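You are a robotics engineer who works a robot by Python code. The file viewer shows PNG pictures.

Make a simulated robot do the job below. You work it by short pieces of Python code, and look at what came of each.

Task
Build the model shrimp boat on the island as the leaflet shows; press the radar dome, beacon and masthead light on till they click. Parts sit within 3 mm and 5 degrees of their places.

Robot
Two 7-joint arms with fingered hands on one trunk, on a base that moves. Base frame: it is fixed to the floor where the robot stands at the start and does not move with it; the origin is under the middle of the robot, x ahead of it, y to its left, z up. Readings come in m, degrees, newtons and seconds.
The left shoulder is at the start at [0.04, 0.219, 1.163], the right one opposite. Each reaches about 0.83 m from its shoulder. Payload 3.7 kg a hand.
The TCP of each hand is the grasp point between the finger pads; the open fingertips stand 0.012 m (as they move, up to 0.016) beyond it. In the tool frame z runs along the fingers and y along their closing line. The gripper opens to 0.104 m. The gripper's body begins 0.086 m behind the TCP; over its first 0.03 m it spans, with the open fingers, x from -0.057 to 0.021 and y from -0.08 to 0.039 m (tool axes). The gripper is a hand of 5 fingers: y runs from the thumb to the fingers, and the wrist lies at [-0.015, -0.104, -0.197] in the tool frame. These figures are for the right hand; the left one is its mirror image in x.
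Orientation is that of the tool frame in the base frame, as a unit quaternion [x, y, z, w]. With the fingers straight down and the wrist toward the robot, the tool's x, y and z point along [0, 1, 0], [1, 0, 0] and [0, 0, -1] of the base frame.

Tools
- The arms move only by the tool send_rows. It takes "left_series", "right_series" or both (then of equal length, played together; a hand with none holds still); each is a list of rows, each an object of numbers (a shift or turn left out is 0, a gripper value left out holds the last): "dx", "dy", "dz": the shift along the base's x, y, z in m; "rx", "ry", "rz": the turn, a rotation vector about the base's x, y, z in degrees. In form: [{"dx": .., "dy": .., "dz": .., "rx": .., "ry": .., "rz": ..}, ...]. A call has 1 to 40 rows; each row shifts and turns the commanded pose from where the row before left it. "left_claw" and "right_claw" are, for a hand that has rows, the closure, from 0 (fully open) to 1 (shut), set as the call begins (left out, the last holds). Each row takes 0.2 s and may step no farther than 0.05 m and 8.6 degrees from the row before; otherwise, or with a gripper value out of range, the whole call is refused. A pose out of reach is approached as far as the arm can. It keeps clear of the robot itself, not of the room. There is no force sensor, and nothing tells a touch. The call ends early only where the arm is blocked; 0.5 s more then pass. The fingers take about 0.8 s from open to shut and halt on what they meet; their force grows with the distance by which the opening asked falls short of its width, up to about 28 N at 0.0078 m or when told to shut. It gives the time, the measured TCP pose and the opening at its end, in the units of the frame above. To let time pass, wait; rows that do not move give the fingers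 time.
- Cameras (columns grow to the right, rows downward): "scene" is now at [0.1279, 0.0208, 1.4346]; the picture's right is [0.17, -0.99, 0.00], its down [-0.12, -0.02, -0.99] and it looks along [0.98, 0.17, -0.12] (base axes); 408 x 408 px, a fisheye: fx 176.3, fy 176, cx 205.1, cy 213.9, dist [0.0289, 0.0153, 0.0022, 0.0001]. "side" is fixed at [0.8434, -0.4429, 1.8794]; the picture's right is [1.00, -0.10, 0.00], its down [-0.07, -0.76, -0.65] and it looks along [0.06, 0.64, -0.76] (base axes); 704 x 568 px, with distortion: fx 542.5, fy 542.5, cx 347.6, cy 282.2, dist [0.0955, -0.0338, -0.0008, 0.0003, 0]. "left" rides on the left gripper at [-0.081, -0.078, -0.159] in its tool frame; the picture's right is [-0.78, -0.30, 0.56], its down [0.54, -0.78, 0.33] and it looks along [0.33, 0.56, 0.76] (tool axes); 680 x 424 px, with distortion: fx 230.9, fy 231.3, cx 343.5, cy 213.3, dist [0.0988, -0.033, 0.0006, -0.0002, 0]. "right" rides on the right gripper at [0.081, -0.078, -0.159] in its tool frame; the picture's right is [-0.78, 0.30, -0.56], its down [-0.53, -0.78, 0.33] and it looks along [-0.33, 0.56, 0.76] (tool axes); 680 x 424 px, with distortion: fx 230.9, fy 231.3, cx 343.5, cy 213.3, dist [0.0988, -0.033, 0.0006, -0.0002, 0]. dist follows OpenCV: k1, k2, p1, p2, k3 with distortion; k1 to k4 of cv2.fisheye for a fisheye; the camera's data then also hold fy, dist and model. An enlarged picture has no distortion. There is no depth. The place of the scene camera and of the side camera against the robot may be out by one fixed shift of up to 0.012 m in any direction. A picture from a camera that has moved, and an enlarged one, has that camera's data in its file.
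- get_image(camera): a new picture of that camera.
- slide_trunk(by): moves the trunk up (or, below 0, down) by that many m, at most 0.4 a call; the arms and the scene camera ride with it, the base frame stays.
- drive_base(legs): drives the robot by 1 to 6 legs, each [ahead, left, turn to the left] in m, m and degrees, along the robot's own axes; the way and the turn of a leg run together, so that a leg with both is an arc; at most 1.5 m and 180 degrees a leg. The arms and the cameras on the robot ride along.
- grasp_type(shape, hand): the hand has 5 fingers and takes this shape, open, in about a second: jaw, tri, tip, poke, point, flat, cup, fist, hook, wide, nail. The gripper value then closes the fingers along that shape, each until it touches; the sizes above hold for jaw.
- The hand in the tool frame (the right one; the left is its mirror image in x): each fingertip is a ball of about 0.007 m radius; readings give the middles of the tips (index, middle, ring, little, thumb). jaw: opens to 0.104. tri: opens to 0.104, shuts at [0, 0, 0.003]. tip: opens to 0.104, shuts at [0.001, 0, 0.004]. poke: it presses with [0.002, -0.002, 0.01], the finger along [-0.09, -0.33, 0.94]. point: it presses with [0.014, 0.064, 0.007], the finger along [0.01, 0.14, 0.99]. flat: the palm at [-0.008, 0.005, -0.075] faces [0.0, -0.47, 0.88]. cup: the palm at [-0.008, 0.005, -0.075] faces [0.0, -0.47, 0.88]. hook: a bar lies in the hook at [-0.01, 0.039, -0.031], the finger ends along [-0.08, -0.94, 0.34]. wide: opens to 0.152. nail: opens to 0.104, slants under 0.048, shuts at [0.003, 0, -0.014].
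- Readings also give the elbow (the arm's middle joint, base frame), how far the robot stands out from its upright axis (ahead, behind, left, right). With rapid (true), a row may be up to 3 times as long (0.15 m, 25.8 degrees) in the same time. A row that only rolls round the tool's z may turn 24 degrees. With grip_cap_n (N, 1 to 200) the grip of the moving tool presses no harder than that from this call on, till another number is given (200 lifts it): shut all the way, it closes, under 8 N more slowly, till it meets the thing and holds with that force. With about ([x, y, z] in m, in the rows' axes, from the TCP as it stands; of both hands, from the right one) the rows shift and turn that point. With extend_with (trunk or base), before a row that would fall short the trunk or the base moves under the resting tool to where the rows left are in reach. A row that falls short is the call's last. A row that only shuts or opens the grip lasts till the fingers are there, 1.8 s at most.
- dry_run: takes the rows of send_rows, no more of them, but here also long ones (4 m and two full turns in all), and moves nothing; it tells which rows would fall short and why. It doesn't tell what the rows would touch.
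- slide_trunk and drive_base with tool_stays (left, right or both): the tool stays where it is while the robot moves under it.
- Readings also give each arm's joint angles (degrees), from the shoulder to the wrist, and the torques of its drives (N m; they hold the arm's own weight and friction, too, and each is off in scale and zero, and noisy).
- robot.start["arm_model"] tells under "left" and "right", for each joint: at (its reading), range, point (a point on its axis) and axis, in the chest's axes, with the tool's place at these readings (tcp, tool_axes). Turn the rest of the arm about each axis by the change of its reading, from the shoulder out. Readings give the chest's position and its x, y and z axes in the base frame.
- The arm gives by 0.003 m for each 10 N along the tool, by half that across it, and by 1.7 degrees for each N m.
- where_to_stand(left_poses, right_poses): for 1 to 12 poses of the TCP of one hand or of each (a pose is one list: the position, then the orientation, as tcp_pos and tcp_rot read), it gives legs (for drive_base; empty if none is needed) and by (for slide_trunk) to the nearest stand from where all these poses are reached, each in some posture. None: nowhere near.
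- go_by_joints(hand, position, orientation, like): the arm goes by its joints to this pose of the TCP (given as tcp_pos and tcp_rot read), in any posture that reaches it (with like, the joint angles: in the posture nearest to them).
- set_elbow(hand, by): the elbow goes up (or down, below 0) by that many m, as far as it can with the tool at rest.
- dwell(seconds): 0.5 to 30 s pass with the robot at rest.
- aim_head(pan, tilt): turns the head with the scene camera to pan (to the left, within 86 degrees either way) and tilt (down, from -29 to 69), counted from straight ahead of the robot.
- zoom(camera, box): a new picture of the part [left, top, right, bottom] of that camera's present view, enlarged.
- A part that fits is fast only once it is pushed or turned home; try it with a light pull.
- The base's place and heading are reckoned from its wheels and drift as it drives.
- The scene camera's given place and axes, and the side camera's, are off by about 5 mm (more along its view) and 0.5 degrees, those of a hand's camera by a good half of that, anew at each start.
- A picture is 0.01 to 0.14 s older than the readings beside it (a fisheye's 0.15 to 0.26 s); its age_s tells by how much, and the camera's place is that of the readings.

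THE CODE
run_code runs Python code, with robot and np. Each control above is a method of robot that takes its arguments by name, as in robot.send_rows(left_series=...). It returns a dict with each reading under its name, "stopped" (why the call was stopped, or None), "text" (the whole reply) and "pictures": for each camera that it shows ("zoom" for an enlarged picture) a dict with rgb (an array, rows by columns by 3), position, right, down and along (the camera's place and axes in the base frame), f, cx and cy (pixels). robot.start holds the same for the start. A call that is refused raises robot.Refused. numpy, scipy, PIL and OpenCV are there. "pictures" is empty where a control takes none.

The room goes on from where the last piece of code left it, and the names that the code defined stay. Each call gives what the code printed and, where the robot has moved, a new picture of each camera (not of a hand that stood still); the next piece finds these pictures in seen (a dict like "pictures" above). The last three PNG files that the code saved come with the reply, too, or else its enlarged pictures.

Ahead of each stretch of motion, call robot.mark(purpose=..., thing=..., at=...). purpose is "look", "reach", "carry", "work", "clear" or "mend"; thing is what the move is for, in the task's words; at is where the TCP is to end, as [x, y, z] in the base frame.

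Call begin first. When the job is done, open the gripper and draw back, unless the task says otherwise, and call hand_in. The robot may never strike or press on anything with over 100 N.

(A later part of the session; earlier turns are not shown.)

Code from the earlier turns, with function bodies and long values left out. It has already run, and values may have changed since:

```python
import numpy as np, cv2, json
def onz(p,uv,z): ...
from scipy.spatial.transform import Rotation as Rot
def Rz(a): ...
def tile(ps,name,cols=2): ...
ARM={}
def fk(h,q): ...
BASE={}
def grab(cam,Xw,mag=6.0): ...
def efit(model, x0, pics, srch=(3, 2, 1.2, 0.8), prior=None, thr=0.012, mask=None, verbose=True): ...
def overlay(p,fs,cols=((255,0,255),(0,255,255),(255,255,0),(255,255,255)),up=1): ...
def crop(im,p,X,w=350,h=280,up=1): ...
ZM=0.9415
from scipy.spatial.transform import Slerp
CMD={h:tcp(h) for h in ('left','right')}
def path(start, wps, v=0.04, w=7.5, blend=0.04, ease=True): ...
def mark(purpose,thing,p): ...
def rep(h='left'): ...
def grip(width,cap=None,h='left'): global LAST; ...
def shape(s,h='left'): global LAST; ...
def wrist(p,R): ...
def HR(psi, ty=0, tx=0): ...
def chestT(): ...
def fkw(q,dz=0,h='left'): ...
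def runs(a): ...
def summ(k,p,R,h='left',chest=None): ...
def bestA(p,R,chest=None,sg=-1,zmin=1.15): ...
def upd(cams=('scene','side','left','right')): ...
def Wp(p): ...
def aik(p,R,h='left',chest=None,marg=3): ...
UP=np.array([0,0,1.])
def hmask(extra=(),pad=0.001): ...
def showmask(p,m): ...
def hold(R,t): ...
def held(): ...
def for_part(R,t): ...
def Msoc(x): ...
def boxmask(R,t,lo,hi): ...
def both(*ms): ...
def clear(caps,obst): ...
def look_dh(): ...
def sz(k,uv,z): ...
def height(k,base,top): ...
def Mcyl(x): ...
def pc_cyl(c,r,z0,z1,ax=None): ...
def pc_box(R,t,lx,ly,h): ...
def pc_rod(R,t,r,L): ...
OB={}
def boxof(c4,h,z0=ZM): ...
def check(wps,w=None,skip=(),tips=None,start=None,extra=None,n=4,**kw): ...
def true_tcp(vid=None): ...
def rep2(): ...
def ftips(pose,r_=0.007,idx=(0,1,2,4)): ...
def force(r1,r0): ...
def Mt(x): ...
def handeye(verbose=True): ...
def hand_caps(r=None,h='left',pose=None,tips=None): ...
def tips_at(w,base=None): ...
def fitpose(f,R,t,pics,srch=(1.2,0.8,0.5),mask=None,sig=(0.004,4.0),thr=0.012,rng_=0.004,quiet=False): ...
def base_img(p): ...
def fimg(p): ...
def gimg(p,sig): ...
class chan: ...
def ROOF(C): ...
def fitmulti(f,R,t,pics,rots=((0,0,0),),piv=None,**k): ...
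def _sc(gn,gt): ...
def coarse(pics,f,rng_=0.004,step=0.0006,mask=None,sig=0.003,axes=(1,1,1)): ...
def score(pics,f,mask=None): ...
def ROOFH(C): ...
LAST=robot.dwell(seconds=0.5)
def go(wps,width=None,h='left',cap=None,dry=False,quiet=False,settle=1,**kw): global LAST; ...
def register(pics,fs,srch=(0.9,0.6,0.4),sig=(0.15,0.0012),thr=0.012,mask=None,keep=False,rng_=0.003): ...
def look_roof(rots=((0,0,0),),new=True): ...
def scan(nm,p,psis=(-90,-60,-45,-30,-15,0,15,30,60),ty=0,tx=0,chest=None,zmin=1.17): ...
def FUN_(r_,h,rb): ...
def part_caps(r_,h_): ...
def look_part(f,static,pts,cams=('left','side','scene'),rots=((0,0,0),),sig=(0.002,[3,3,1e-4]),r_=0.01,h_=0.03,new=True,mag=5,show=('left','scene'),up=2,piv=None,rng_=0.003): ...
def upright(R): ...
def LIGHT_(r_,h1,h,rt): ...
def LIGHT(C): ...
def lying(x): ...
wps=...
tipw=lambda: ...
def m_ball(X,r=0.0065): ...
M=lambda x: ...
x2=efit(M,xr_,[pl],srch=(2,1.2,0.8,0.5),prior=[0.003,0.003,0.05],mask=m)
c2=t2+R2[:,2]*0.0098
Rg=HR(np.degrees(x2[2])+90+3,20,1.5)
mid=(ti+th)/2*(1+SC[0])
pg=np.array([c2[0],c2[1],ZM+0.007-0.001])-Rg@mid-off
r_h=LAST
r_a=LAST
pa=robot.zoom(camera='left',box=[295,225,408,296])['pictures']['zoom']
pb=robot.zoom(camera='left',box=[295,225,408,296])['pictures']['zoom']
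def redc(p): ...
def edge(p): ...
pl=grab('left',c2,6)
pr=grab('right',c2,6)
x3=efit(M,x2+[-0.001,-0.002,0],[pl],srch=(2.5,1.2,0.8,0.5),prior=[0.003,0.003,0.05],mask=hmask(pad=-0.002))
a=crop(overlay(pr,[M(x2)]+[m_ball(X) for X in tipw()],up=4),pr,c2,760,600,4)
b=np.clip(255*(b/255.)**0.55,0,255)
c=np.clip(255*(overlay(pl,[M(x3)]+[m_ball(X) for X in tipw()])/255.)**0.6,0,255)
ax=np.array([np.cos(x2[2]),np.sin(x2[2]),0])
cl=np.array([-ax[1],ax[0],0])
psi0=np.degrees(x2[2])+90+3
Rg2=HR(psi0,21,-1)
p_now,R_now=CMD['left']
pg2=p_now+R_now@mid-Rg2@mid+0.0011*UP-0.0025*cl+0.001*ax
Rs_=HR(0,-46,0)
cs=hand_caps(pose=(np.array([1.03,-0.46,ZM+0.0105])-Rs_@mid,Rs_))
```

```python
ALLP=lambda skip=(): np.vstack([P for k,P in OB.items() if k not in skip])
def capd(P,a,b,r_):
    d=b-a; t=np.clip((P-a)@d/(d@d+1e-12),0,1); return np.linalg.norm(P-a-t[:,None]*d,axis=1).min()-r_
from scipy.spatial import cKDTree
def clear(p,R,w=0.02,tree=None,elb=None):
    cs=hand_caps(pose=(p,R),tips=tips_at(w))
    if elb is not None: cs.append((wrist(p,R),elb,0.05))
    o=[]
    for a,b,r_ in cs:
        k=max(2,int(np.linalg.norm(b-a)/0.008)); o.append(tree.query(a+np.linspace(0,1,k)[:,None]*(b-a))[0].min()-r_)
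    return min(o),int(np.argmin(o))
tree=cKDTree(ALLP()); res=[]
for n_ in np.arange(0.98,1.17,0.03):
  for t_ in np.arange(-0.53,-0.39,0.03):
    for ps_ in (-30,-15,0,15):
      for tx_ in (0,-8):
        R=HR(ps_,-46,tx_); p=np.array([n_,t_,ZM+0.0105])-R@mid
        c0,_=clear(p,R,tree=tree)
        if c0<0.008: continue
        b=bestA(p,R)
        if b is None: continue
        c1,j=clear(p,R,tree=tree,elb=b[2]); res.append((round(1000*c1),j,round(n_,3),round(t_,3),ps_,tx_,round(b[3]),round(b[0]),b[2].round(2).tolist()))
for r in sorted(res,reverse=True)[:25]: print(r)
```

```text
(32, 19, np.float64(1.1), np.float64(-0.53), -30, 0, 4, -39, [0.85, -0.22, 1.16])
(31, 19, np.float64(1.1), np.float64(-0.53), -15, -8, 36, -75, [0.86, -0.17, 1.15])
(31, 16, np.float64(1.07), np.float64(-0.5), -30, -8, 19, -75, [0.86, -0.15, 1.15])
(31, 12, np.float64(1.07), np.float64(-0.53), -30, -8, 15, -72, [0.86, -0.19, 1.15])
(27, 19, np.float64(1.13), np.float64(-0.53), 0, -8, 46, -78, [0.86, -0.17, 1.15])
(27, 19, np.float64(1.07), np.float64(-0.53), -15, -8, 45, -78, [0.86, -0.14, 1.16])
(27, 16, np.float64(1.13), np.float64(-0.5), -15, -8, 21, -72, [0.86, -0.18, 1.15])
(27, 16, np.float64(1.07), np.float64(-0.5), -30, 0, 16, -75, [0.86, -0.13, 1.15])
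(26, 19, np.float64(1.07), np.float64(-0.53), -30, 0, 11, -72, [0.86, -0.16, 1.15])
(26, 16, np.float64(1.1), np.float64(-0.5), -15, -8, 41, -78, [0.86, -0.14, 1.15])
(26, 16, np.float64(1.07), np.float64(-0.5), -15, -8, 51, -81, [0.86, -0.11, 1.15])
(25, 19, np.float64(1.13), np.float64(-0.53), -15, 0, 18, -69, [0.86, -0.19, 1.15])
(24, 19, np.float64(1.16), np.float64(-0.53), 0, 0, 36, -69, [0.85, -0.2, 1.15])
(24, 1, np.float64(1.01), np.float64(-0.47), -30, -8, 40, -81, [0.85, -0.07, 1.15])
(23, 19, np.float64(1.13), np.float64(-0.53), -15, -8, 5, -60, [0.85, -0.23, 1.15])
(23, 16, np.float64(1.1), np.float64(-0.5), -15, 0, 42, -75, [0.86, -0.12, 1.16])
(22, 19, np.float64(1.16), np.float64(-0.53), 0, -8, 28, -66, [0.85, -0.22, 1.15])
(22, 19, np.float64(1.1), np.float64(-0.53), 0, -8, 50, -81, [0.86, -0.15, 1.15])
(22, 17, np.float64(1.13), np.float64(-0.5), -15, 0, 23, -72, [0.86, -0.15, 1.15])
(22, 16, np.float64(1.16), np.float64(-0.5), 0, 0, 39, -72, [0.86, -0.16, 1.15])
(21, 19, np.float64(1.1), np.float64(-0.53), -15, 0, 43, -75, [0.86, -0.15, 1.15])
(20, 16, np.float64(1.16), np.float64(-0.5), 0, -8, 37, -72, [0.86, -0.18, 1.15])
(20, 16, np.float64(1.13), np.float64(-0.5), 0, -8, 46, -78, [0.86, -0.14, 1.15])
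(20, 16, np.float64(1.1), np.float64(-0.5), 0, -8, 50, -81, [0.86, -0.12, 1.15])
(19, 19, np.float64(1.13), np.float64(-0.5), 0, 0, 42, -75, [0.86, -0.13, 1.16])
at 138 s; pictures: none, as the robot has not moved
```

```python
print(np.degrees(ARM['left']['lim']).round().tolist())
def simrows(q0,poses,start,marg=10,sub=6):
    # least-change joints along the rows, soft limits
    q=np.radians(np.array(q0,float)); lim=ARM['left']['lim']; out=[]; c,Rc=chestT(); pa,Ra=start
    P0,R0,_=fkw(q); dP=pa-P0; dR=Ra@R0.T
    for pb,Rb in poses:
        sl=Slerp([0,1],Rot.from_matrix([Ra,Rb]))
        for s in np.linspace(0,1,sub+1)[1:]:
            pt_,Rt=pa+(pb-pa)*s,sl(s).as_matrix()
            for it in range(3):
                P,R,pts=fkw(q); axs=fk('left',q)[3]@Rc.T
                J=np.vstack([np.cross(axs,P-pts).T,axs.T]); e=np.r_[pt_-dP-P,Rot.from_matrix(dR.T@Rt@R.T).as_rotvec()]
                Ji=J.T@np.linalg.inv(J@J.T+1e-6*np.eye(6)); dq=Ji@e; nv=np.linalg.svd(J)[2][-1]
                m=np.radians(marg); g=np.maximum(lim[:,0]+m-(q+dq),0)-np.maximum((q+dq)-lim[:,1]+m,0)
                act=g!=0
                if act.any(): dq=dq+nv*np.clip((nv[act]@g[act])/(nv[act]@nv[act]+0.01),-0.05,0.05)
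                q=q+dq
        P,R,pts=fkw(q); out.append((np.degrees(q),pts[3]+dP,pts[5]+dP)); pa,Ra=pb,Rb
    return out
st0=(np.array([0.898,-0.349,1.090]),HR(2))
o=simrows([130.8,69.8,-114.3,120.4,69.5,-104.9,96.3],path(st0,wps),st0); print('test',o[-1][0].round(),o[-1][1].round(3))
Rs_=HR(-15,-45,-4); PS=np.array([1.09,-0.50,ZM+0.0105]); ps_=PS-Rs_@mid; dd=np.array([np.cos(np.radians(75)),np.sin(np.radians(75)),0])
sw=[(pg2+[0.004,0,0.02],Rg2,0.02),(np.array([0.98,-0.515,1.005]),HR(14,0,-2)),(np.array([1.06,-0.505,0.995]),HR(-10,-35,-4)),(ps_+[0,0,0.012],Rs_),(ps_+[0,0,0.002],Rs_,0.008),(ps_+0.005*dd,Rs_,0.004)]
poses=path((pg2,Rg2),sw,w=8.4); print(len(poses))
for (q,el,wr),(p,R) in zip(simrows(LAST['left_joint angles'],poses,(pg2,Rg2)),poses):
    print(q.round().astype(int).tolist(),'el',el.round(3),'wr',wr.round(3),'clear',np.round(clear(p,R,0.012,tree,el),3))
```

```text
[[-66.0, 170.0], [-23.0, 147.0], [-147.0, 147.0], [2.0, 144.0], [-164.0, 164.0], [-115.0, 115.0], [-172.0, 172.0]]
test [ 102.   13. -130.   43.   91. -103.   97.] [ 0.761 -0.363  1.223]
15
[97, 14, -121, 40, 84, -104, 97] el [ 0.761 -0.361  1.2  ] wr [ 0.854 -0.634  1.145] clear [0.023 0.   ]
[99, 16, -121, 43, 84, -103, 97] el [ 0.768 -0.351  1.211] wr [ 0.856 -0.626  1.159] clear [0.027 0.   ]
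[103, 22, -121, 53, 82, -99, 100] el [ 0.786 -0.322  1.23 ] wr [ 0.859 -0.601  1.177] clear [0.027 1.   ]
[107, 30, -120, 64, 78, -92, 102] el [ 0.806 -0.283  1.245] wr [ 0.864 -0.566  1.19 ] clear [0.02 1.  ]
[110, 37, -120, 72, 74, -86, 103] el [ 0.82  -0.246  1.251] wr [ 0.873 -0.529  1.198] clear [0.022 1.   ]
[111, 43, -119, 77, 71, -78, 102] el [ 0.83  -0.211  1.248] wr [ 0.888 -0.494  1.199] clear [0.023 1.   ]
[110, 49, -118, 80, 68, -68, 100] el [ 0.838 -0.179  1.239] wr [ 0.907 -0.46   1.193] clear [0.022 1.   ]
[109, 55, -117, 81, 68, -59, 96] el [ 0.842 -0.151  1.227] wr [ 0.929 -0.427  1.183] clear [ 0.022 12.   ]
[107, 59, -116, 80, 69, -48, 91] el [ 0.843 -0.128  1.214] wr [ 0.954 -0.396  1.17 ] clear [ 0.024 12.   ]
[103, 63, -114, 76, 76, -36, 81] el [ 0.844 -0.113  1.2  ] wr [ 0.983 -0.367  1.149] clear [ 0.031 12.   ]
[96, 64, -110, 69, 93, -26, 63] el [ 0.845 -0.11   1.181] wr [ 1.014 -0.341  1.119] clear [ 0.045 12.   ]
[89, 63, -104, 64, 107, -23, 47] el [ 0.845 -0.112  1.164] wr [ 1.031 -0.329  1.096] clear [ 0.032 16.   ]
[88, 63, -103, 63, 108, -22, 45] el [ 0.845 -0.112  1.16 ] wr [ 1.033 -0.327  1.09 ] clear [ 0.026 16.   ]
[87, 63, -103, 63, 109, -22, 44] el [ 0.845 -0.111  1.159] wr [ 1.033 -0.324  1.088] clear [ 0.023 16.   ]
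[87, 64, -103, 63, 109, -22, 44] el [ 0.844 -0.11   1.159] wr [ 1.033 -0.324  1.088] clear [ 0.023 16.   ]
at 138 s; pictures: none, as the robot has not moved
```

```python
mark('mend','red light',pg2)
go([(pg2,Rg2,0.004)],settle=0)
grip(0.0,cap=1.5)
upd(('left','right'))
pl=grab('left',c2,6); pr=grab('right',c2,6)
b=crop(overlay(pr,[],up=4),pr,c2,680,424,4)
G=lambda im,g=0.6: np.clip(255*((im['rgb'] if isinstance(im,dict) else im)/255.)**g,0,255)
tile([G(b),G(pl)],'a.png',2)
```

```text
t 138.7 stopped None | tcp [ 0.9247 -0.5338  0.9535] err mm [2.5 0.3 1.5] deg [-0.11 -0.28  0.03] | w 0.0193 | q [96, 13, -120, 37, 85, -104, 95] elbow [ 0.763 -0.363  1.194] chest z 1.1609
t 139.4 stopped None | tcp [ 0.9253 -0.5333  0.9554] err mm [3.1 0.8 3.4] deg [ 0.02 -0.7   0.11] | w 0.0 | q [96, 13, -120, 37, 85, -104, 95] elbow [ 0.763 -0.364  1.195] chest z 1.1599
tips [[-0.0006, 0.0142, 0.0056], [0.0084, -0.0038, -0.0475], [0.0245, -0.0059, -0.0559], [0.0359, -0.0075, -0.0621], [0.0002, -0.0105, 0.0036]]
at 139 s; pictures: scene, left, side, a.png
```

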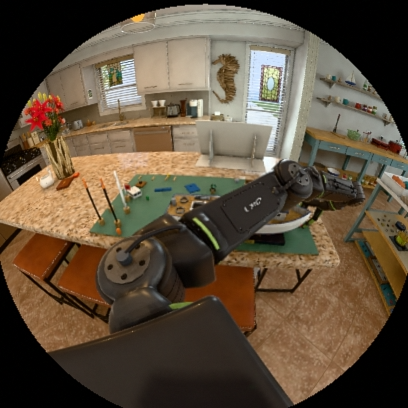

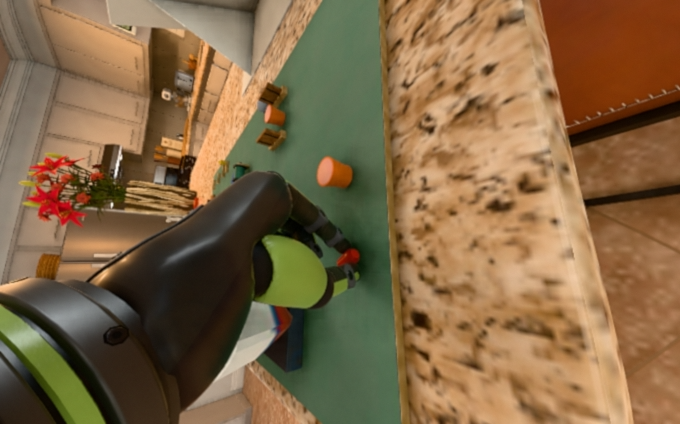

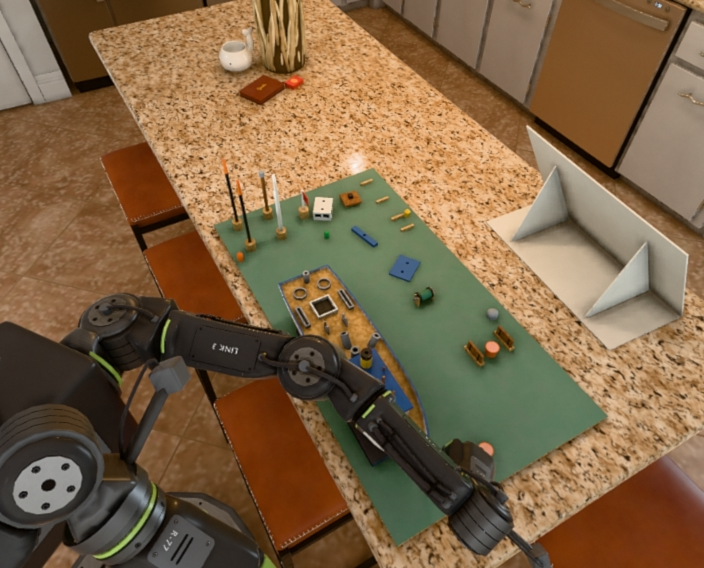

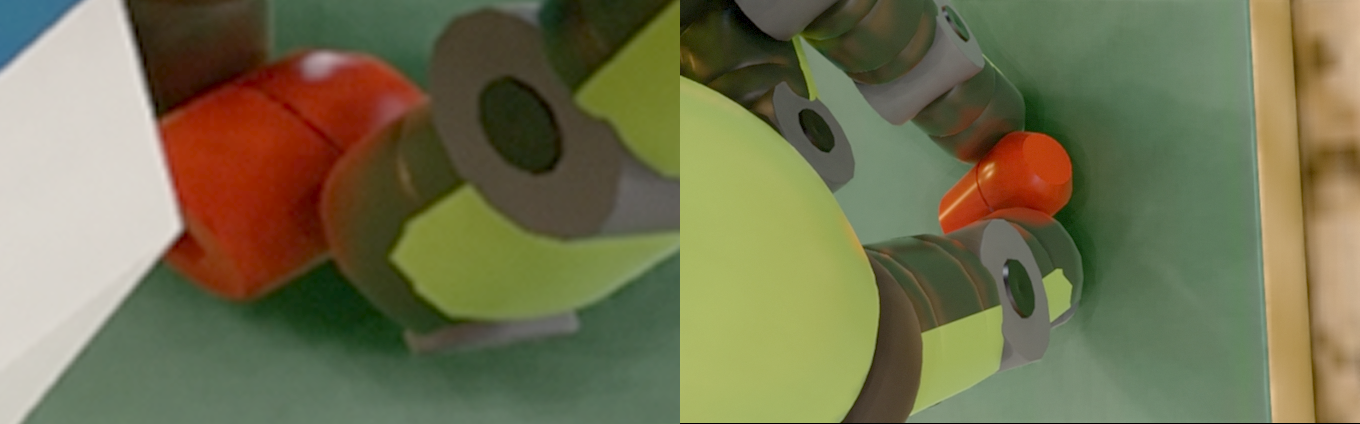

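```python
print(LAST['text'])
r=robot.get_image(camera='left'); print(r['text'])
```

```text
time_s: 139.4
left_tcp_pos: [1.0674, -0.0399, 0.9434]
left_tcp_rot: [0.377, 0.909, 0.066, -0.166]
left_gripper_width: 0.0
left_shape: tip
left_fingertips: [[-0.0006, 0.0142, 0.0056], [0.0084, -0.0038, -0.0475], [0.0245, -0.0059, -0.0559], [0.0359, -0.0075, -0.0621], [0.0002, -0.0105, 0.0036]]
left_joint angles: [96.3, 13.4, -120.3, 37.1, 84.6, -104.0, 94.8]
left_joint torques: [12.29, -3.59, 1.62, -1.02, 1.2, 0.56, -0.01]
left_elbow: [0.8616, 0.0813, 1.1863]
right_tcp_pos: [0.7429, -0.1885, 1.2989]
right_tcp_rot: [0.899, 0.437, -0.001, -0.001]
right_gripper_width: 0.1037
right_shape: jaw
right_fingertips: [[0.0058, 0.0578, 0.0041], [-0.0112, 0.0596, 0.0041], [-0.0279, 0.0587, -0.0004], [-0.0431, 0.0575, -0.0192], [-0.0003, -0.0593, 0.0019]]
right_joint angles: [139.7, 16.8, -89.1, 84.9, -78.3, 95.6, -111.3]
right_joint torques: [9.78, 0.31, 4.36, -2.12, -0.63, -0.35, -0.05]
right_elbow: [0.4237, -0.2908, 1.3951]
left joints allow a turn about the tool's z of: [140.0, -10.0]
trunk travel left (down, up): [-0.4, 0.071]
robot x, y, heading: [0.4177, 0.0834, -38.1]
stands out: [0.686, 0.345, 0.351, 0.352]
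chest position: [0.4168, 0.0829, 1.1599]
chest axes: [[0.7858, -0.6185, -0.0018], [0.6185, 0.7858, -0.0007], [0.0018, -0.0005, 1.0]]
head pan, tilt: [61.9, 40.0]
taken
at 139 s; pictures: none, as the robot has not moved
```

```python
r=robot.dry_run(left_series=[{'dx':0.0}]); print(r['text'][:1500])
```

```text
every row is in reach
left fingertips at the last pose, as now bent (base frame): [[1.074, -0.03, 0.933], [1.07, -0.05, 0.985], [1.059, -0.043, 1.0], [1.053, -0.038, 1.01], [1.057, -0.048, 0.935]]
at 139 s; pictures: scene, side
```

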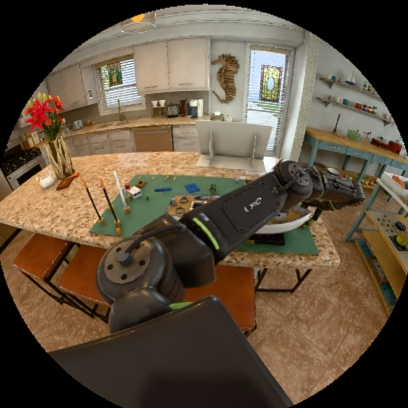

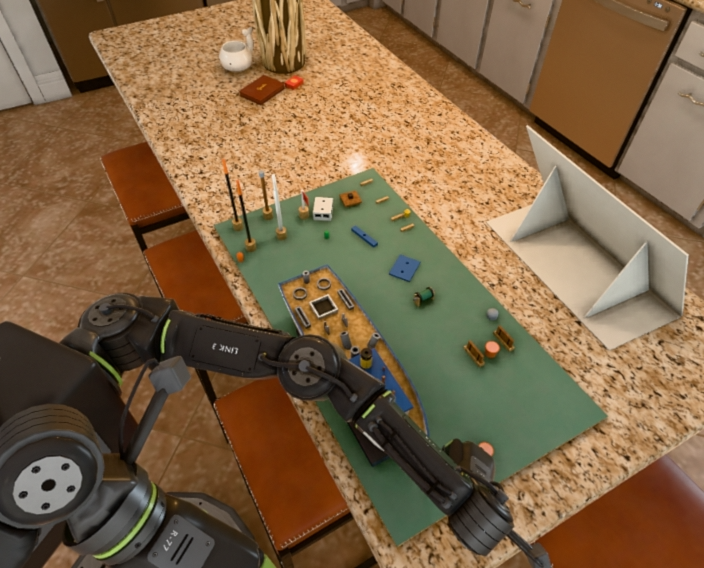

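```python
L=[]
for k,v in list(globals().items()):
    if isinstance(v,dict) and 'left_gripper_width' in v and 'left_fingertips' in v:
        T=np.array(v['left_fingertips']); L.append((v['time_s'],k,v['left_shape'],v['left_gripper_width'],round(float(np.linalg.norm(T[0]-T[4])),4),T[0].tolist(),T[4].tolist()))
for l in sorted(L): print(l)
print(force(LAST,r_h))
```

```text
(84.6, 'r0', 'nail', 0.0603, 0.0749, [0.0001, 0.0369, -0.0032], [0.0027, -0.0379, -0.0049])
(135.4, 'r_h', 'tip', 0.0289, 0.0428, [-0.0003, 0.0211, 0.0038], [0.0003, -0.0217, 0.0032])
(137.2, 'r_a', 'tip', 0.0177, 0.0325, [-0.0005, 0.0162, 0.0042], [0.0002, -0.0163, 0.003])
(139.4, 'LAST', 'tip', 0.0, 0.0248, [-0.0006, 0.0142, 0.0056], [0.0002, -0.0105, 0.0036])
  dtorque [-4.31 -1.4   0.19  2.35  1.75  0.65 -0.02] force on hand ~ [3.9 0.6 7.6]
[3.948  0.5558 7.5565]
at 139 s; pictures: none, as the robot has not moved
```

```python
import time
def zz(): return robot.zoom(camera='left',box=[295,225,408,296])
def redm(p):
    im=p['rgb'].astype(float); m=(im[...,0]>2.6*im[...,1]+15)&(im[...,0]>70); m=cv2.morphologyEx(m.astype(np.uint8),cv2.MORPH_OPEN,np.ones((7,7),np.uint8))>0
    ys,xs=np.nonzero(m); return np.array([xs.mean(),ys.mean(),len(xs)]) if len(xs) else np.zeros(3)
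z0=zz()['pictures']['zoom']; a0=redm(z0)
p1=pg2+[0.001,0,0.008]
sw=[(pg2+[0.005,0,0.022],Rg2,0.02)]+sw[1:]
rows_ok=len(path((p1,Rg2),sw,w=8.4))
mark('mend','red light',ps_)
go([(p1,Rg2,0.006)],settle=0,quiet=True); rl=LAST
t_a=time.time(); z1=zz()['pictures']['zoom']; time.sleep(0.3); t_b=time.time(); z2=zz()['pictures']['zoom']
a1,a2=redm(z1),redm(z2); rate=np.linalg.norm((a2-a1)[:2])*0.145/max(0.3,t_b-t_a)
good=a2[2]>0.6*a0[2] and np.linalg.norm((a2-a0)[:2])<22 and rate<0.7
if good:
    go(sw,w=8.4,settle=0); z3=zz()['pictures']['zoom']
else:
    go([(pg2+0.001*UP,Rg2,0.01)],settle=0); z3=zz()['pictures']['zoom']
print(good,a0,a1,a2,rate,t_b-t_a,redm(z3)); print(rl['time_s'],rl['left_gripper_width'],rl['left_fingertips']); print(LAST['left_fingertips'])
tile([G(z) for z in (z0,z1,z2,z3)],'a.png',2)
```

```text
t 141.1 stopped None | tcp [ 0.9228 -0.5356  0.9574] err mm [ 0.6 -1.4  4.4] deg [-0.13 -0.15  0.21] | w 0.0032 | q [96, 13, -120, 36, 85, -104, 94] elbow [ 0.763 -0.364  1.195] chest z 1.1601
False [ 329.457   195.9614 7893.    ] [ 388.9567  211.5605 6171.    ] [ 389.8157  211.4583 6012.    ] 0.13575258497852463 0.9239621162414551 [ 378.91    208.6321 5575.    ]
140.4 0.0027 [[-0.0009, 0.007, 0.0036], [0.0084, -0.0049, -0.0503], [0.025, -0.0068, -0.057], [0.0366, -0.0087, -0.0639], [-0.0003, -0.0097, 0.0031]]
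[[-0.0009, 0.007, 0.0036], [0.0084, -0.0049, -0.0503], [0.025, -0.0068, -0.057], [0.0366, -0.0087, -0.0639], [0.0007, -0.0103, 0.0018]]
at 141 s; pictures: scene, left, side, a.png
```

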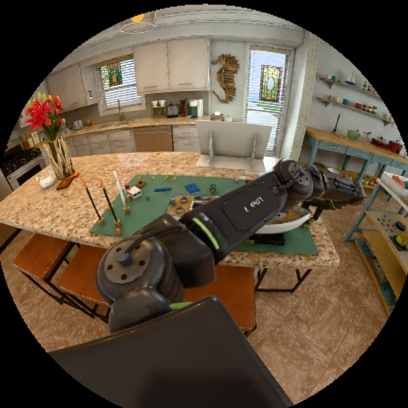

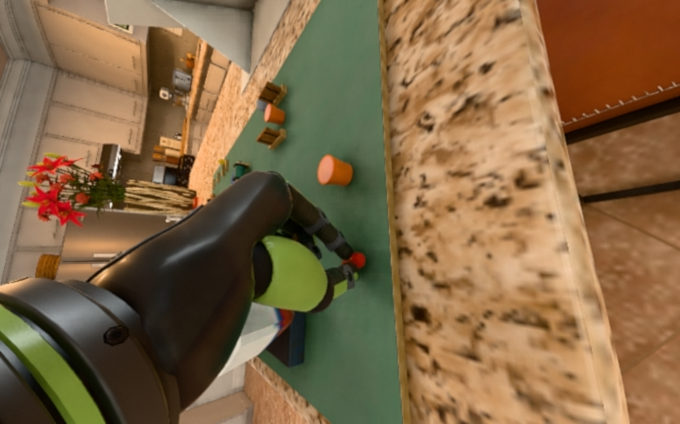

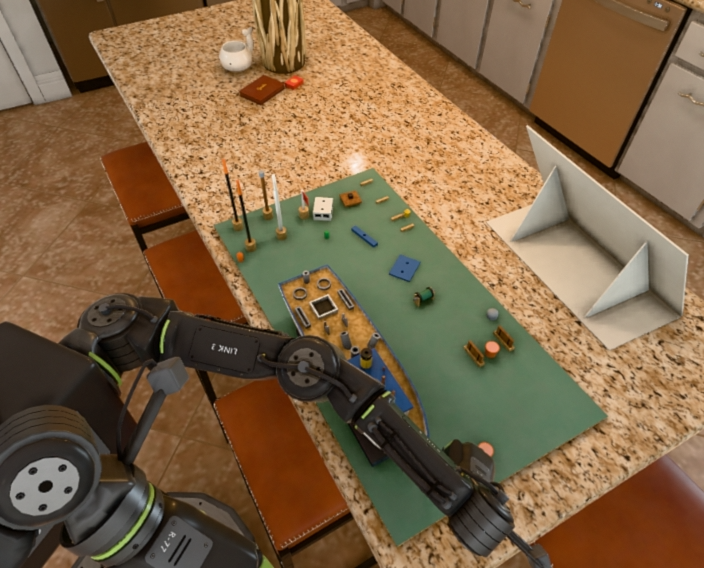

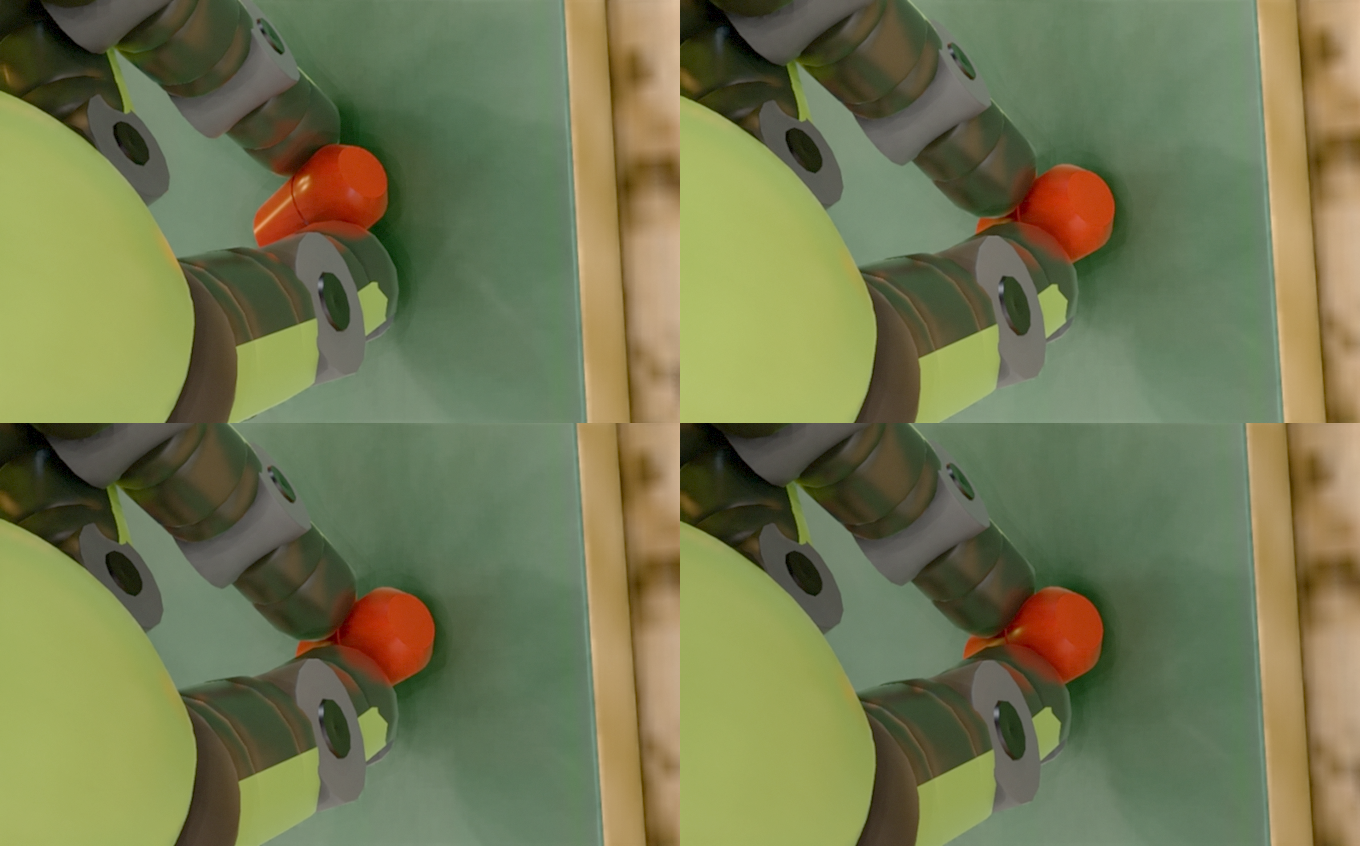

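```python
for ps in (-100,-120,-135,-145,-154,-165):
    summ('psi %d'%ps,np.array([0.924,-0.531,ZM+0.0]),HR(ps))
    b=bestA(np.array([0.924,-0.531,ZM]),HR(ps)); print('     ',None if b is None else (round(b[0]),round(b[3]),b[1].round().tolist(),b[2].round(2)))
upd()
S=BASE['side']; q=Wp(S)
for nm,uv in dict(mat_near_bow=(399,544),mat_far_bow=(607,419),mat_near_stern=(214,224),mat_far_stern=(373,169)).items(): print(nm,onz(q,uv,ZM))
tile([grab('side',np.array([0.79,-0.56,ZM]),3)],'a.png',1)
```

```text
psi -100    d=0.515 | A+ -120..-51 33..120 | A- -120..-51 33..120 | B+ -45..-36
      (-90, 56, [84.0, 55.0, -88.0, 73.0, 108.0, -55.0, -35.0], array([ 0.86, -0.16,  1.15]))
psi -120    d=0.552 | A+ -120..-48 33..114 | A- -120..-54 33..114
      (-90, 43, [85.0, 48.0, -88.0, 59.0, 121.0, -68.0, -63.0], array([ 0.85, -0.2 ,  1.15]))
psi -135    d=0.579 | A+ -120..-45 33..105 | A- -120..-57 33..105
      (-87, 36, [87.0, 41.0, -92.0, 45.0, 128.0, -79.0, -83.0], array([ 0.85, -0.24,  1.16]))
psi -145    d=0.595 | A+ -120..-42 36..102 | A- -120..-57 36..102
      (-81, 28, [89.0, 35.0, -99.0, 34.0, 135.0, -87.0, -96.0], array([ 0.83, -0.27,  1.16]))
psi -154    d=0.609 | A+ -120..-39 36..120 | A- -120..-54 36..120
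      (-93, 15, [86.0, 26.0, -86.0, 17.0, 122.0, -99.0, -108.0], array([ 0.81, -0.31,  1.15]))
psi -165    d=0.625
      None
mat_near_bow [ 0.8001 -0.569   0.9415]
mat_far_bow [ 1.2419 -0.5667  0.9415]
mat_near_stern [0.7861 0.2591 0.9415]
mat_far_stern [1.2334 0.2577 0.9415]
at 141 s; pictures: a.png
```

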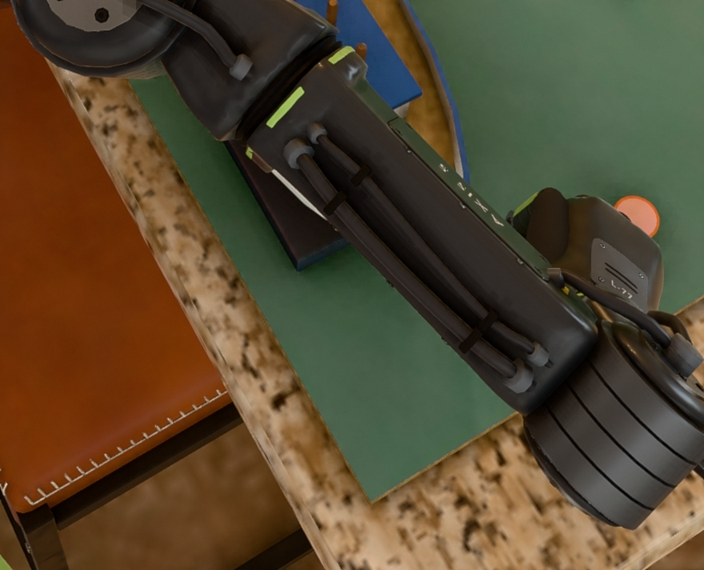

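```python
zc=ZM-0.009
for uv in [(381,566),(350,495),(300,393),(250,297),(200,213)]: print('near',onz(q,uv,zc))
for uv in [(500,566),(600,503),(700,437)]: print('end',onz(q,uv,zc))
pz=grab('side',np.array([0.79,-0.56,ZM]),3)
for uv in [(328,566),(229,392),(130,205)]: print('near(zoom)',onz(Wp(pz),uv,zc))
for uv in [(372,502),(130,82)]: print('mat(zoom)',onz(Wp(pz),uv,ZM))
print('stand corner',onz(Wp(pz),(298,270),ZM))
rim=OB['rim']; 
for t_ in (-0.5,-0.48,-0.46,-0.44,-0.42,-0.38,-0.3,-0.2,-0.1): 
    s=rim[np.abs(rim[:,1]-t_)<0.004]; print(t_,s[:,0].min().round(3),s[:,0].max().round(3),s[:,2].max().round(3))
print(rim[:,1].max())
```

```text
near [ 0.761  -0.5802  0.9325]
near [ 0.7693 -0.4652  0.9325]
near [ 0.7756 -0.2532  0.9325]
near [0.779  0.0124 0.9325]
near [0.7706 0.3227 0.9325]
end [ 0.9225 -0.6654  0.9325]
end [ 1.1265 -0.6673  0.9325]
end [ 1.3636 -0.663   0.9325]
near(zoom) [ 0.7613 -0.5848  0.9325]
near(zoom) [ 0.758  -0.4832  0.9325]
near(zoom) [ 0.7577 -0.3599  0.9325]
mat(zoom) [ 0.796  -0.571   0.9415]
mat(zoom) [ 0.7918 -0.2919  0.9415]
stand corner [ 0.824  -0.4448  0.9415]
-0.5 0.871 0.885 1.054
-0.48 0.855 0.901 1.052
-0.46 0.844 0.912 1.049
-0.44 0.836 0.92 1.046
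-0.42 0.829 0.927 1.044
-0.38 0.82 0.936 1.04
-0.3 0.815 0.941 1.036
-0.2 0.816 0.94 1.034
-0.1 0.822 0.934 1.034
-0.066
at 141 s; pictures: 676_zoom.png
```

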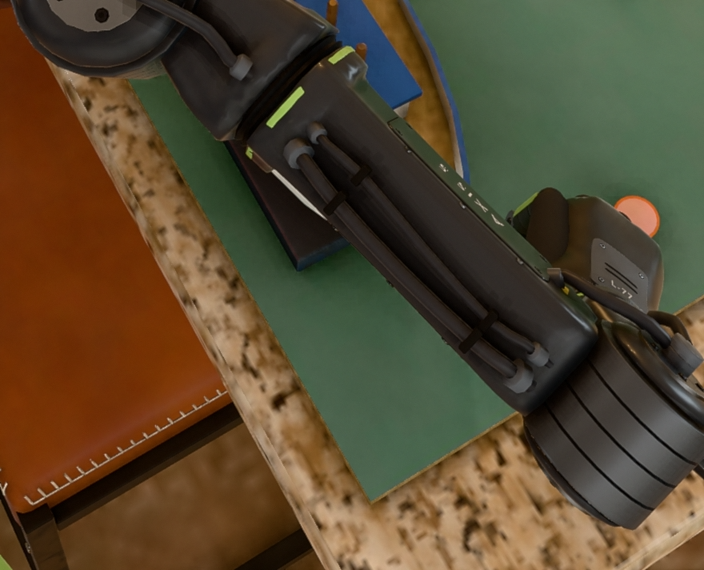

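```python
r2=rim[::3].copy(); sk=[]
for z in np.arange(0.95,1.016,0.006):
    s=r2.copy(); s[:,2]=z; k=(1.016-z)/0.07; s[:,1]=np.maximum(s[:,1],-0.504+0.04*k); sk.append(s)
OB['skirt']=np.vstack(sk); OB['stand']=pc_box(np.eye(3),np.array([0.878,-0.29,ZM]),0.11,0.31,0.02)
tree=cKDTree(ALLP())
def boxd(P,lo,hi): return np.linalg.norm(np.maximum(np.maximum(np.array(lo)-P,P-np.array(hi)),0),axis=1)-np.maximum(np.minimum(P-np.array(lo),np.array(hi)-P).min(1),0)
def clear2(p,R,T,elb=None,table=True,tr=None):
    cs=hand_caps(pose=(p,R),tips=T)
    if elb is not None: cs.append((wrist(p,R),elb,0.048))
    o=[];tb=[]
    for a,b,r_ in cs:
        k=max(2,int(np.linalg.norm(b-a)/0.008)); P=a+np.linspace(0,1,k)[:,None]*(b-a); o.append((tr or tree).query(P)[0].min()-r_)
        tb.append(min(boxd(P,(0.757,-0.667,0.5),(2,2,0.9325)).min(),boxd(P,(0.793,-0.571,0.5),(1.24,0.26,ZM)).min())-r_)
    return np.array(o),np.array(tb)
TN=np.array([[-0.002,0.012,-0.013],[0.0084,-0.004,-0.048],[0.0245,-0.006,-0.056],[0.036,-0.0075,-0.062],[-0.002,-0.013,-0.014]]); mN=np.array([-0.002,0,-0.012])
TT=np.array([[-0.0085,0.018,0.004],[0.0085,0.018,0.004],[0.0245,-0.006,-0.056],[0.036,-0.0075,-0.062],[0,-0.019,0.003]])
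res=[]
for n_ in np.arange(0.82,0.93,0.01):
  for t_ in (-0.55,-0.54,-0.53,-0.52):
    sd=[]
    for ps_ in (-105,-90,-75,-60,-45):
        R=HR(ps_,78); p=np.array([n_,t_,ZM+0.0105])-R@mN; o,tb=clear2(p,R,TN)
        if min(o.min(),tb[-1],tb[-2])<0.01: continue
        b=bestA(p,R,zmin=1.08)
        if b is None: continue
        o,tb=clear2(p,R,TN,b[2]); sd.append((round(1000*min(o.min(),tb[-3:].min())),ps_,round(b[3]),round(1000*tb[2:-3].min())))
    rg=[]
    for ps_ in (-90,-45,-20,0,20,45):
      for ty,tx in ((0,0),(0,10),(10,0),(10,10)):
        R=HR(ps_,ty,tx); p=np.array([n_,t_,ZM+0.015]); o,tb=clear2(p,R,TT)
        if o.min()<0.005: continue
        b=bestA(p,R)
        if b is not None and b[3]>8: rg.append((round(1000*o.min())-(ty+tx)*0.5,ps_,ty,tx,round(b[3])))
    if sd and rg: print(round(n_,2),t_,max(sd),max(rg))
```

```text
0.82 -0.55 (39, -60, 9, 3) (26.0, -45, 10, 0, 38)
0.82 -0.54 (39, -60, 8, 3) (18.0, 45, 0, 10, 13)
0.82 -0.53 (39, -60, 7, 3) (11.0, 45, 0, 10, 13)
0.82 -0.52 (39, -60, 7, 3) (4.0, 45, 0, 10, 14)
0.83 -0.55 (33, -60, 10, 3) (20.0, -45, 10, 0, 39)
0.83 -0.54 (33, -60, 9, 3) (12.0, -45, 10, 0, 37)
0.83 -0.53 (33, -60, 8, 3) (5.0, 45, 0, 10, 14)
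0.84 -0.55 (27, -60, 10, 3) (15.0, -45, 10, 0, 40)
0.84 -0.54 (27, -60, 9, 3) (6.0, 45, 0, 0, 18)
0.85 -0.55 (23, -60, 11, 3) (10.0, -45, 10, 0, 40)
0.85 -0.54 (23, -60, 10, 3) (1.0, -45, 10, 0, 39)
0.86 -0.55 (20, -60, 12, 3) (5.0, -20, 10, 0, 31)
0.87 -0.55 (19, -45, 10, 3) (4.0, -20, 10, 0, 31)
0.88 -0.55 (18, -45, 11, 3) (3.0, -20, 10, 0, 32)
0.89 -0.55 (15, -45, 11, 3) (4.0, 0, 10, 0, 26)
0.9 -0.55 (11, -60, 15, 3) (7.0, 0, 10, 0, 27)
at 141 s; pictures: none, as the robot has not moved
```

```python
c0_,Rc0=chestT(); print(c0_,np.degrees(np.arctan2(Rc0[1,0],Rc0[0,0])))
H0=np.degrees(np.arctan2(Rc0[1,0],Rc0[0,0]))
def stance(n,t,hd,dz=0): return np.array([n,t,c0_[2]+dz]),Rz(hd-H0)@Rc0
for ps_,ph in ((-60,78),(-75,78),(-90,78),(-60,70),(-75,70),(-90,70)):
    R=HR(ps_,ph); p=np.array([0.825,-0.54,ZM+0.0105])-R@mN; d,o=aik(p,R)
    for sg in (-1,1):
        b=bestA(p,R,sg=sg,zmin=1.05); print(ps_,ph,sg,round(d,3),None if b is None else (round(b[0]),round(b[3]),b[1].round().tolist(),b[2].round(2)))
print('stern side')
for hd in (-54,-32):
  ch=stance(c0_[0],c0_[1],hd)
  for P in ((0.86,0.0),(0.88,0.02)):
    for ps_ in (-135,-120,-105,-90,-75,-60):
        R=HR(ps_,76); p=np.array([P[0],P[1],ZM+0.0105])-R@mN; d,o=aik(p,R,chest=ch); s=''
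        for sg in (-1,1):
            b=bestA(p,R,ch,sg=sg,zmin=1.05)
            if b is not None:
                o,tb=clear2(p,R,TN,b[2]); s+=' | %d m%d %s cl %d %d'%(sg,b[3],b[1].round().astype(int).tolist(),1000*o.min(),1000*tb[-3:].min())
        print(hd,P,ps_,round(d,3),s)
```

```text
[ 0.3419 -0.2461  1.17  ] -53.76680580112104
-60 78 -1 0.437 (-48, 9, [100.0, 9.0, -137.0, 96.0, 42.0, -106.0, 61.0], array([ 0.75, -0.38,  1.21]))
-60 78 1 0.437 (-48, 9, [100.0, 9.0, -137.0, 96.0, -138.0, 106.0, -119.0], array([ 0.75, -0.38,  1.21]))
-75 78 -1 0.391 (-54, 11, [99.0, 19.0, -135.0, 108.0, 22.0, -104.0, 56.0], array([ 0.79, -0.34,  1.2 ]))
-75 78 1 0.391 (-51, 8, [101.0, 17.0, -138.0, 108.0, -156.0, 103.0, -122.0], array([ 0.78, -0.35,  1.21]))
-90 78 -1 0.355 (-96, 24, [62.0, 42.0, -91.0, 117.0, -18.0, -91.0, 16.0], array([ 0.83, -0.21,  1.05]))
-90 78 1 0.355 None
-60 70 -1 0.426 (-51, 13, [102.0, 13.0, -134.0, 99.0, 43.0, -102.0, 63.0], array([ 0.77, -0.36,  1.22]))
-60 70 1 0.426 (-51, 13, [102.0, 13.0, -134.0, 99.0, -137.0, 102.0, -117.0], array([ 0.77, -0.36,  1.22]))
-75 70 -1 0.382 (-60, 15, [99.0, 24.0, -129.0, 110.0, 23.0, -100.0, 55.0], array([ 0.81, -0.32,  1.2 ]))
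-75 70 1 0.382 (-54, 11, [103.0, 21.0, -135.0, 110.0, -153.0, 97.0, -121.0], array([ 0.8 , -0.33,  1.22]))
-90 70 -1 0.348 (-99, 26, [61.0, 44.0, -85.0, 118.0, -10.0, -89.0, 16.0], array([ 0.83, -0.2 ,  1.05]))
-90 70 1 0.348 None
stern side
-54 (0.86, 0.0) -135 0.477 
-54 (0.86, 0.0) -120 0.434 
-54 (0.86, 0.0) -105 0.388 
-54 (0.86, 0.0) -90 0.341 
-54 (0.86, 0.0) -75 0.295 
-54 (0.86, 0.0) -60 0.257 
-54 (0.88, 0.02) -135 0.504 
-54 (0.88, 0.02) -120 0.461 
-54 (0.88, 0.02) -105 0.414 
-54 (0.88, 0.02) -90 0.366 
-54 (0.88, 0.02) -75 0.319 
-54 (0.88, 0.02) -60 0.28 
-32 (0.86, 0.0) -135 0.464 
-32 (0.86, 0.0) -120 0.417 
-32 (0.86, 0.0) -105 0.369 
-32 (0.86, 0.0) -90 0.322 
-32 (0.86, 0.0) -75 0.282 
-32 (0.86, 0.0) -60 0.254 
-32 (0.88, 0.02) -135 0.491 
-32 (0.88, 0.02) -120 0.444 
-32 (0.88, 0.02) -105 0.395 
-32 (0.88, 0.02) -90 0.347 
-32 (0.88, 0.02) -75 0.306 
-32 (0.88, 0.02) -60 0.276
at 141 s; pictures: none, as the robot has not moved
```

```python
for P in ((0.825,-0.54),(0.835,-0.545)):
  for ph in (70,78):
    for ps_ in (-140,-130,-120,-110,-100,-90):
        R=HR(ps_,ph); p=np.array([P[0],P[1],ZM+0.0105])-R@mN; d,o=aik(p,R); s=''
        o=[x for x in o if x[1][1]<90 and x[1][2]<0 and x[1][5]<0 and x[2][2]>1.12]
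        if o:
            b=max(o,key=lambda x:x[3]); oo,tb=clear2(p,R,TN,b[2]); s=' m%d phi %d %s el %s cl %d (%d) table %d'%(b[3],b[0],b[1].round().astype(int).tolist(),b[2].round(2),1000*oo.min(),np.argmin(oo),1000*tb[-3:].min())+' phi range %s'%runs([x[0] for x in o])
        print(P,ph,ps_,round(d,3),s)
```

```text
(0.825, -0.54) 70 -140 0.362  m28 phi -81 [71, 70, -96, 115, -26, -13, 26] el [ 0.85 -0.08  1.13] cl -33 (19) table -24 phi range -81..-60
(0.825, -0.54) 70 -130 0.343  m24 phi -81 [73, 67, -100, 119, -19, -30, 22] el [ 0.85 -0.09  1.13] cl -13 (19) table -10 phi range -81..-60
(0.825, -0.54) 70 -120 0.331  m21 phi -81 [76, 62, -104, 122, -15, -47, 23] el [ 0.85 -0.12  1.13] cl 0 (19) table 16 phi range -81..-57
(0.825, -0.54) 70 -110 0.328  m21 phi -81 [78, 56, -107, 123, -12, -63, 25] el [ 0.85 -0.15  1.13] cl 5 (19) table 33 phi range -81..-54
(0.825, -0.54) 70 -100 0.334  m22 phi -81 [80, 49, -108, 121, -7, -78, 28] el [ 0.85 -0.19  1.13] cl 8 (19) table 36 phi range -81..-51
(0.825, -0.54) 70 -90 0.348  m24 phi -72 [90, 39, -120, 118, 3, -90, 40] el [ 0.84 -0.25  1.16] cl 35 (19) table 39 phi range -81..-48
(0.825, -0.54) 78 -140 0.364  m29 phi -78 [71, 69, -101, 115, -57, -21, 49] el [ 0.85 -0.08  1.12] cl -37 (19) table -43 phi range -78..-57
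(0.825, -0.54) 78 -130 0.345  m25 phi -78 [73, 66, -105, 119, -38, -36, 33] el [ 0.85 -0.1   1.12] cl -19 (19) table -14 phi range -78..-57
(0.825, -0.54) 78 -120 0.334  m22 phi -78 [76, 60, -109, 121, -29, -52, 28] el [ 0.85 -0.13  1.12] cl -7 (19) table 12 phi range -78..-57
(0.825, -0.54) 78 -110 0.332  m22 phi -78 [78, 53, -112, 122, -22, -69, 28] el [ 0.85 -0.16  1.12] cl 0 (19) table 20 phi range -78..-54
(0.825, -0.54) 78 -100 0.34  m23 phi -78 [80, 46, -114, 120, -15, -83, 29] el [ 0.85 -0.21  1.12] cl 1 (19) table 24 phi range -78..-51
(0.825, -0.54) 78 -90 0.355  m20 phi -78 [81, 39, -114, 117, -8, -95, 31] el [ 0.84 -0.24  1.12] cl 9 (19) table 29 phi range -78..-48
(0.835, -0.545) 70 -140 0.372  m31 phi -81 [72, 69, -96, 113, -28, -12, 28] el [ 0.85 -0.08  1.13] cl -41 (19) table -24 phi range -81..-60
(0.835, -0.545) 70 -130 0.353  m26 phi -81 [74, 66, -100, 117, -19, -28, 22] el [ 0.85 -0.09  1.13] cl -19 (19) table -20 phi range -81..-57
(0.835, -0.545) 70 -120 0.34  m24 phi -81 [76, 62, -103, 120, -15, -45, 23] el [ 0.85 -0.12  1.13] cl -5 (19) table 6 phi range -81..-57
(0.835, -0.545) 70 -110 0.337  m23 phi -81 [78, 56, -106, 121, -11, -61, 25] el [ 0.85 -0.15  1.13] cl 1 (19) table 31 phi range -81..-54
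(0.835, -0.545) 70 -100 0.342  m24 phi -81 [80, 49, -108, 120, -7, -75, 28] el [ 0.85 -0.19  1.13] cl 6 (19) table 33 phi range -81..-51
(0.835, -0.545) 70 -90 0.356  m27 phi -72 [90, 39, -119, 116, 2, -88, 39] el [ 0.84 -0.24  1.16] cl 33 (19) table 36 phi range -81..-48
(0.835, -0.545) 78 -140 0.374  m31 phi -78 [71, 68, -100, 112, -60, -19, 53] el [ 0.85 -0.08  1.12] cl -44 (19) table -48 phi range -78..-57
(0.835, -0.545) 78 -130 0.355  m27 phi -78 [73, 65, -104, 117, -38, -34, 34] el [ 0.85 -0.1   1.12] cl -24 (19) table -24 phi range -78..-57
(0.835, -0.545) 78 -120 0.343  m24 phi -78 [76, 60, -108, 119, -29, -50, 29] el [ 0.85 -0.13  1.12] cl -11 (19) table 2 phi range -78..-57
(0.835, -0.545) 78 -110 0.341  m24 phi -78 [78, 54, -111, 120, -22, -66, 28] el [ 0.85 -0.16  1.12] cl -3 (19) table 19 phi range -78..-54
(0.835, -0.545) 78 -100 0.348  m25 phi -78 [80, 47, -113, 118, -15, -81, 29] el [ 0.85 -0.2   1.12] cl 0 (19) table 21 phi range -78..-51
(0.835, -0.545) 78 -90 0.363  m22 phi -78 [81, 39, -113, 115, -8, -93, 31] el [ 0.84 -0.24  1.12] cl 8 (19) table 24 phi range -78..-48
at 141 s; pictures: none, as the robot has not moved
```

```python
p0,R0=CMD['left']; cL=np.array([0.924,-0.531,ZM+0.0058])
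wps=[(p0+[0,0,0.02],R0,0.012),(np.array([0.932,-0.538,1.015]),HR(10,8)),(np.array([0.93,-0.535,1.02]),HR(-60)),(np.array([0.926,-0.533,1.01]),HR(-120)),(np.array([0.924,-0.531,0.995]),HR(-140))]
check(wps,w=0.028,n=5,w_=None) if False else check(wps,w=0.028,n=5)
poses=path(CMD['left'],wps,w=8.4); print(len(poses)); go(wps,dry=True,w=8.4)
for (q_,el,wr),(p,R) in list(zip(simrows(LAST['left_joint angles'],poses,CMD['left']),poses))[::3]+[(simrows(LAST['left_joint angles'],poses,CMD['left'])[-1],poses[-1])]:
    o,tb=clear2(p,R,tips_at(0.028),el); print(q_.round().astype(int).tolist(),'el',el.round(3),'clear',round(1000*o.min()),np.argmin(o))
```

```text
clearances mm (pose/27,capsule): [('rim', 19, 12, 13), ('basA', 20, 0, 0), ('deck', 28, 12, 12), ('skirt', 29, 0, 9), ('peg3', 51, 23, 18)]
25
25 every row is in reach
[97, 13, -120, 36, 85, -105, 94] el [ 0.759 -0.362  1.194] clear 20 0
[104, 21, -119, 55, 82, -100, 97] el [ 0.784 -0.323  1.234] clear 29 10
[112, 34, -118, 77, 75, -86, 92] el [ 0.813 -0.254  1.261] clear 32 13
[114, 44, -117, 87, 71, -72, 73] el [ 0.83  -0.2    1.257] clear 21 13
[113, 52, -114, 89, 77, -57, 46] el [ 0.839 -0.158  1.242] clear 19 13
[108, 56, -109, 84, 96, -51, 7] el [ 0.843 -0.145  1.223] clear 23 13
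[101, 54, -100, 72, 116, -58, -33] el [ 0.845 -0.161  1.204] clear 28 11
[96, 46, -94, 55, 126, -75, -65] el [ 0.841 -0.204  1.191] clear 35 11
[93, 39, -93, 41, 129, -88, -84] el [ 0.831 -0.244  1.183] clear 33 0
[93, 39, -93, 41, 129, -88, -84] el [ 0.831 -0.244  1.183] clear 33 0
at 141 s; pictures: scene, side
```

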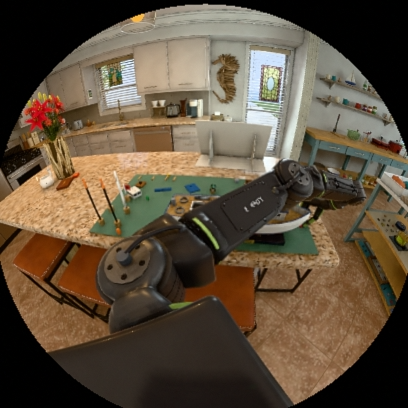

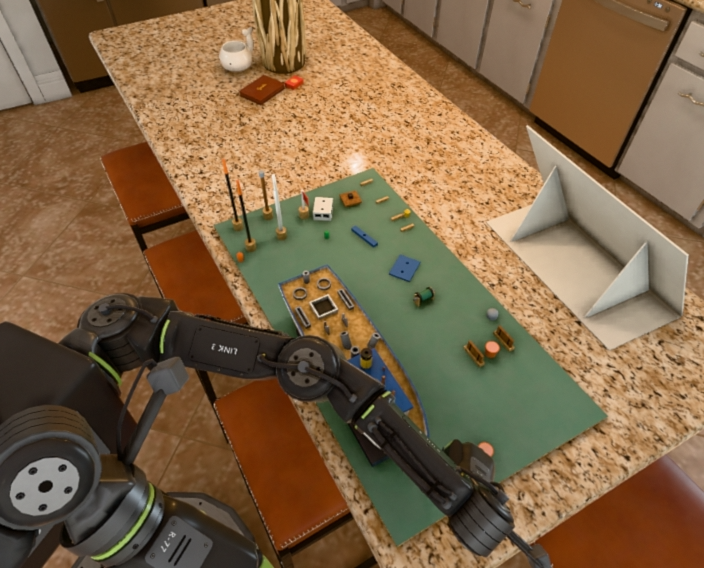

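```python
mark('mend','red light',cL+0.012*UP)
go(wps,w=8.4,settle=0)
shape('nail'); rep()
upd()
ps=[grab('left',cL,5),grab('right',cL,6),grab('side',cL,6)]
tile([G(p,0.75) for p in ps],'a.png',2)
```

```text
t 146.5 stopped None | tcp [ 0.9265 -0.5306  0.9938] err mm [ 2.5  0.4 -1.2] deg [-0.12  0.09  0.11] | w 0.0 | q [92, 39, -90, 42, 127, -87, -84] elbow [ 0.833 -0.247  1.179] chest z 1.1642
tips [[-0.0017, 0.0533, 0.0042], [0.009, -0.005, -0.0469], [0.0252, -0.0058, -0.0563], [0.0363, -0.0082, -0.0617], [0.0, -0.0567, 0.0023]]
t 147.4 stopped None | tcp [ 0.9267 -0.5302  0.9938] err mm [ 2.7  0.8 -1.2] deg [-0.02  0.03  0.25] | w 0.0956 | q [92, 39, -90, 42, 127, -87, -84] elbow [ 0.833 -0.246  1.183] chest z 1.1642
at 147 s; pictures: scene, left, side, a.png
```

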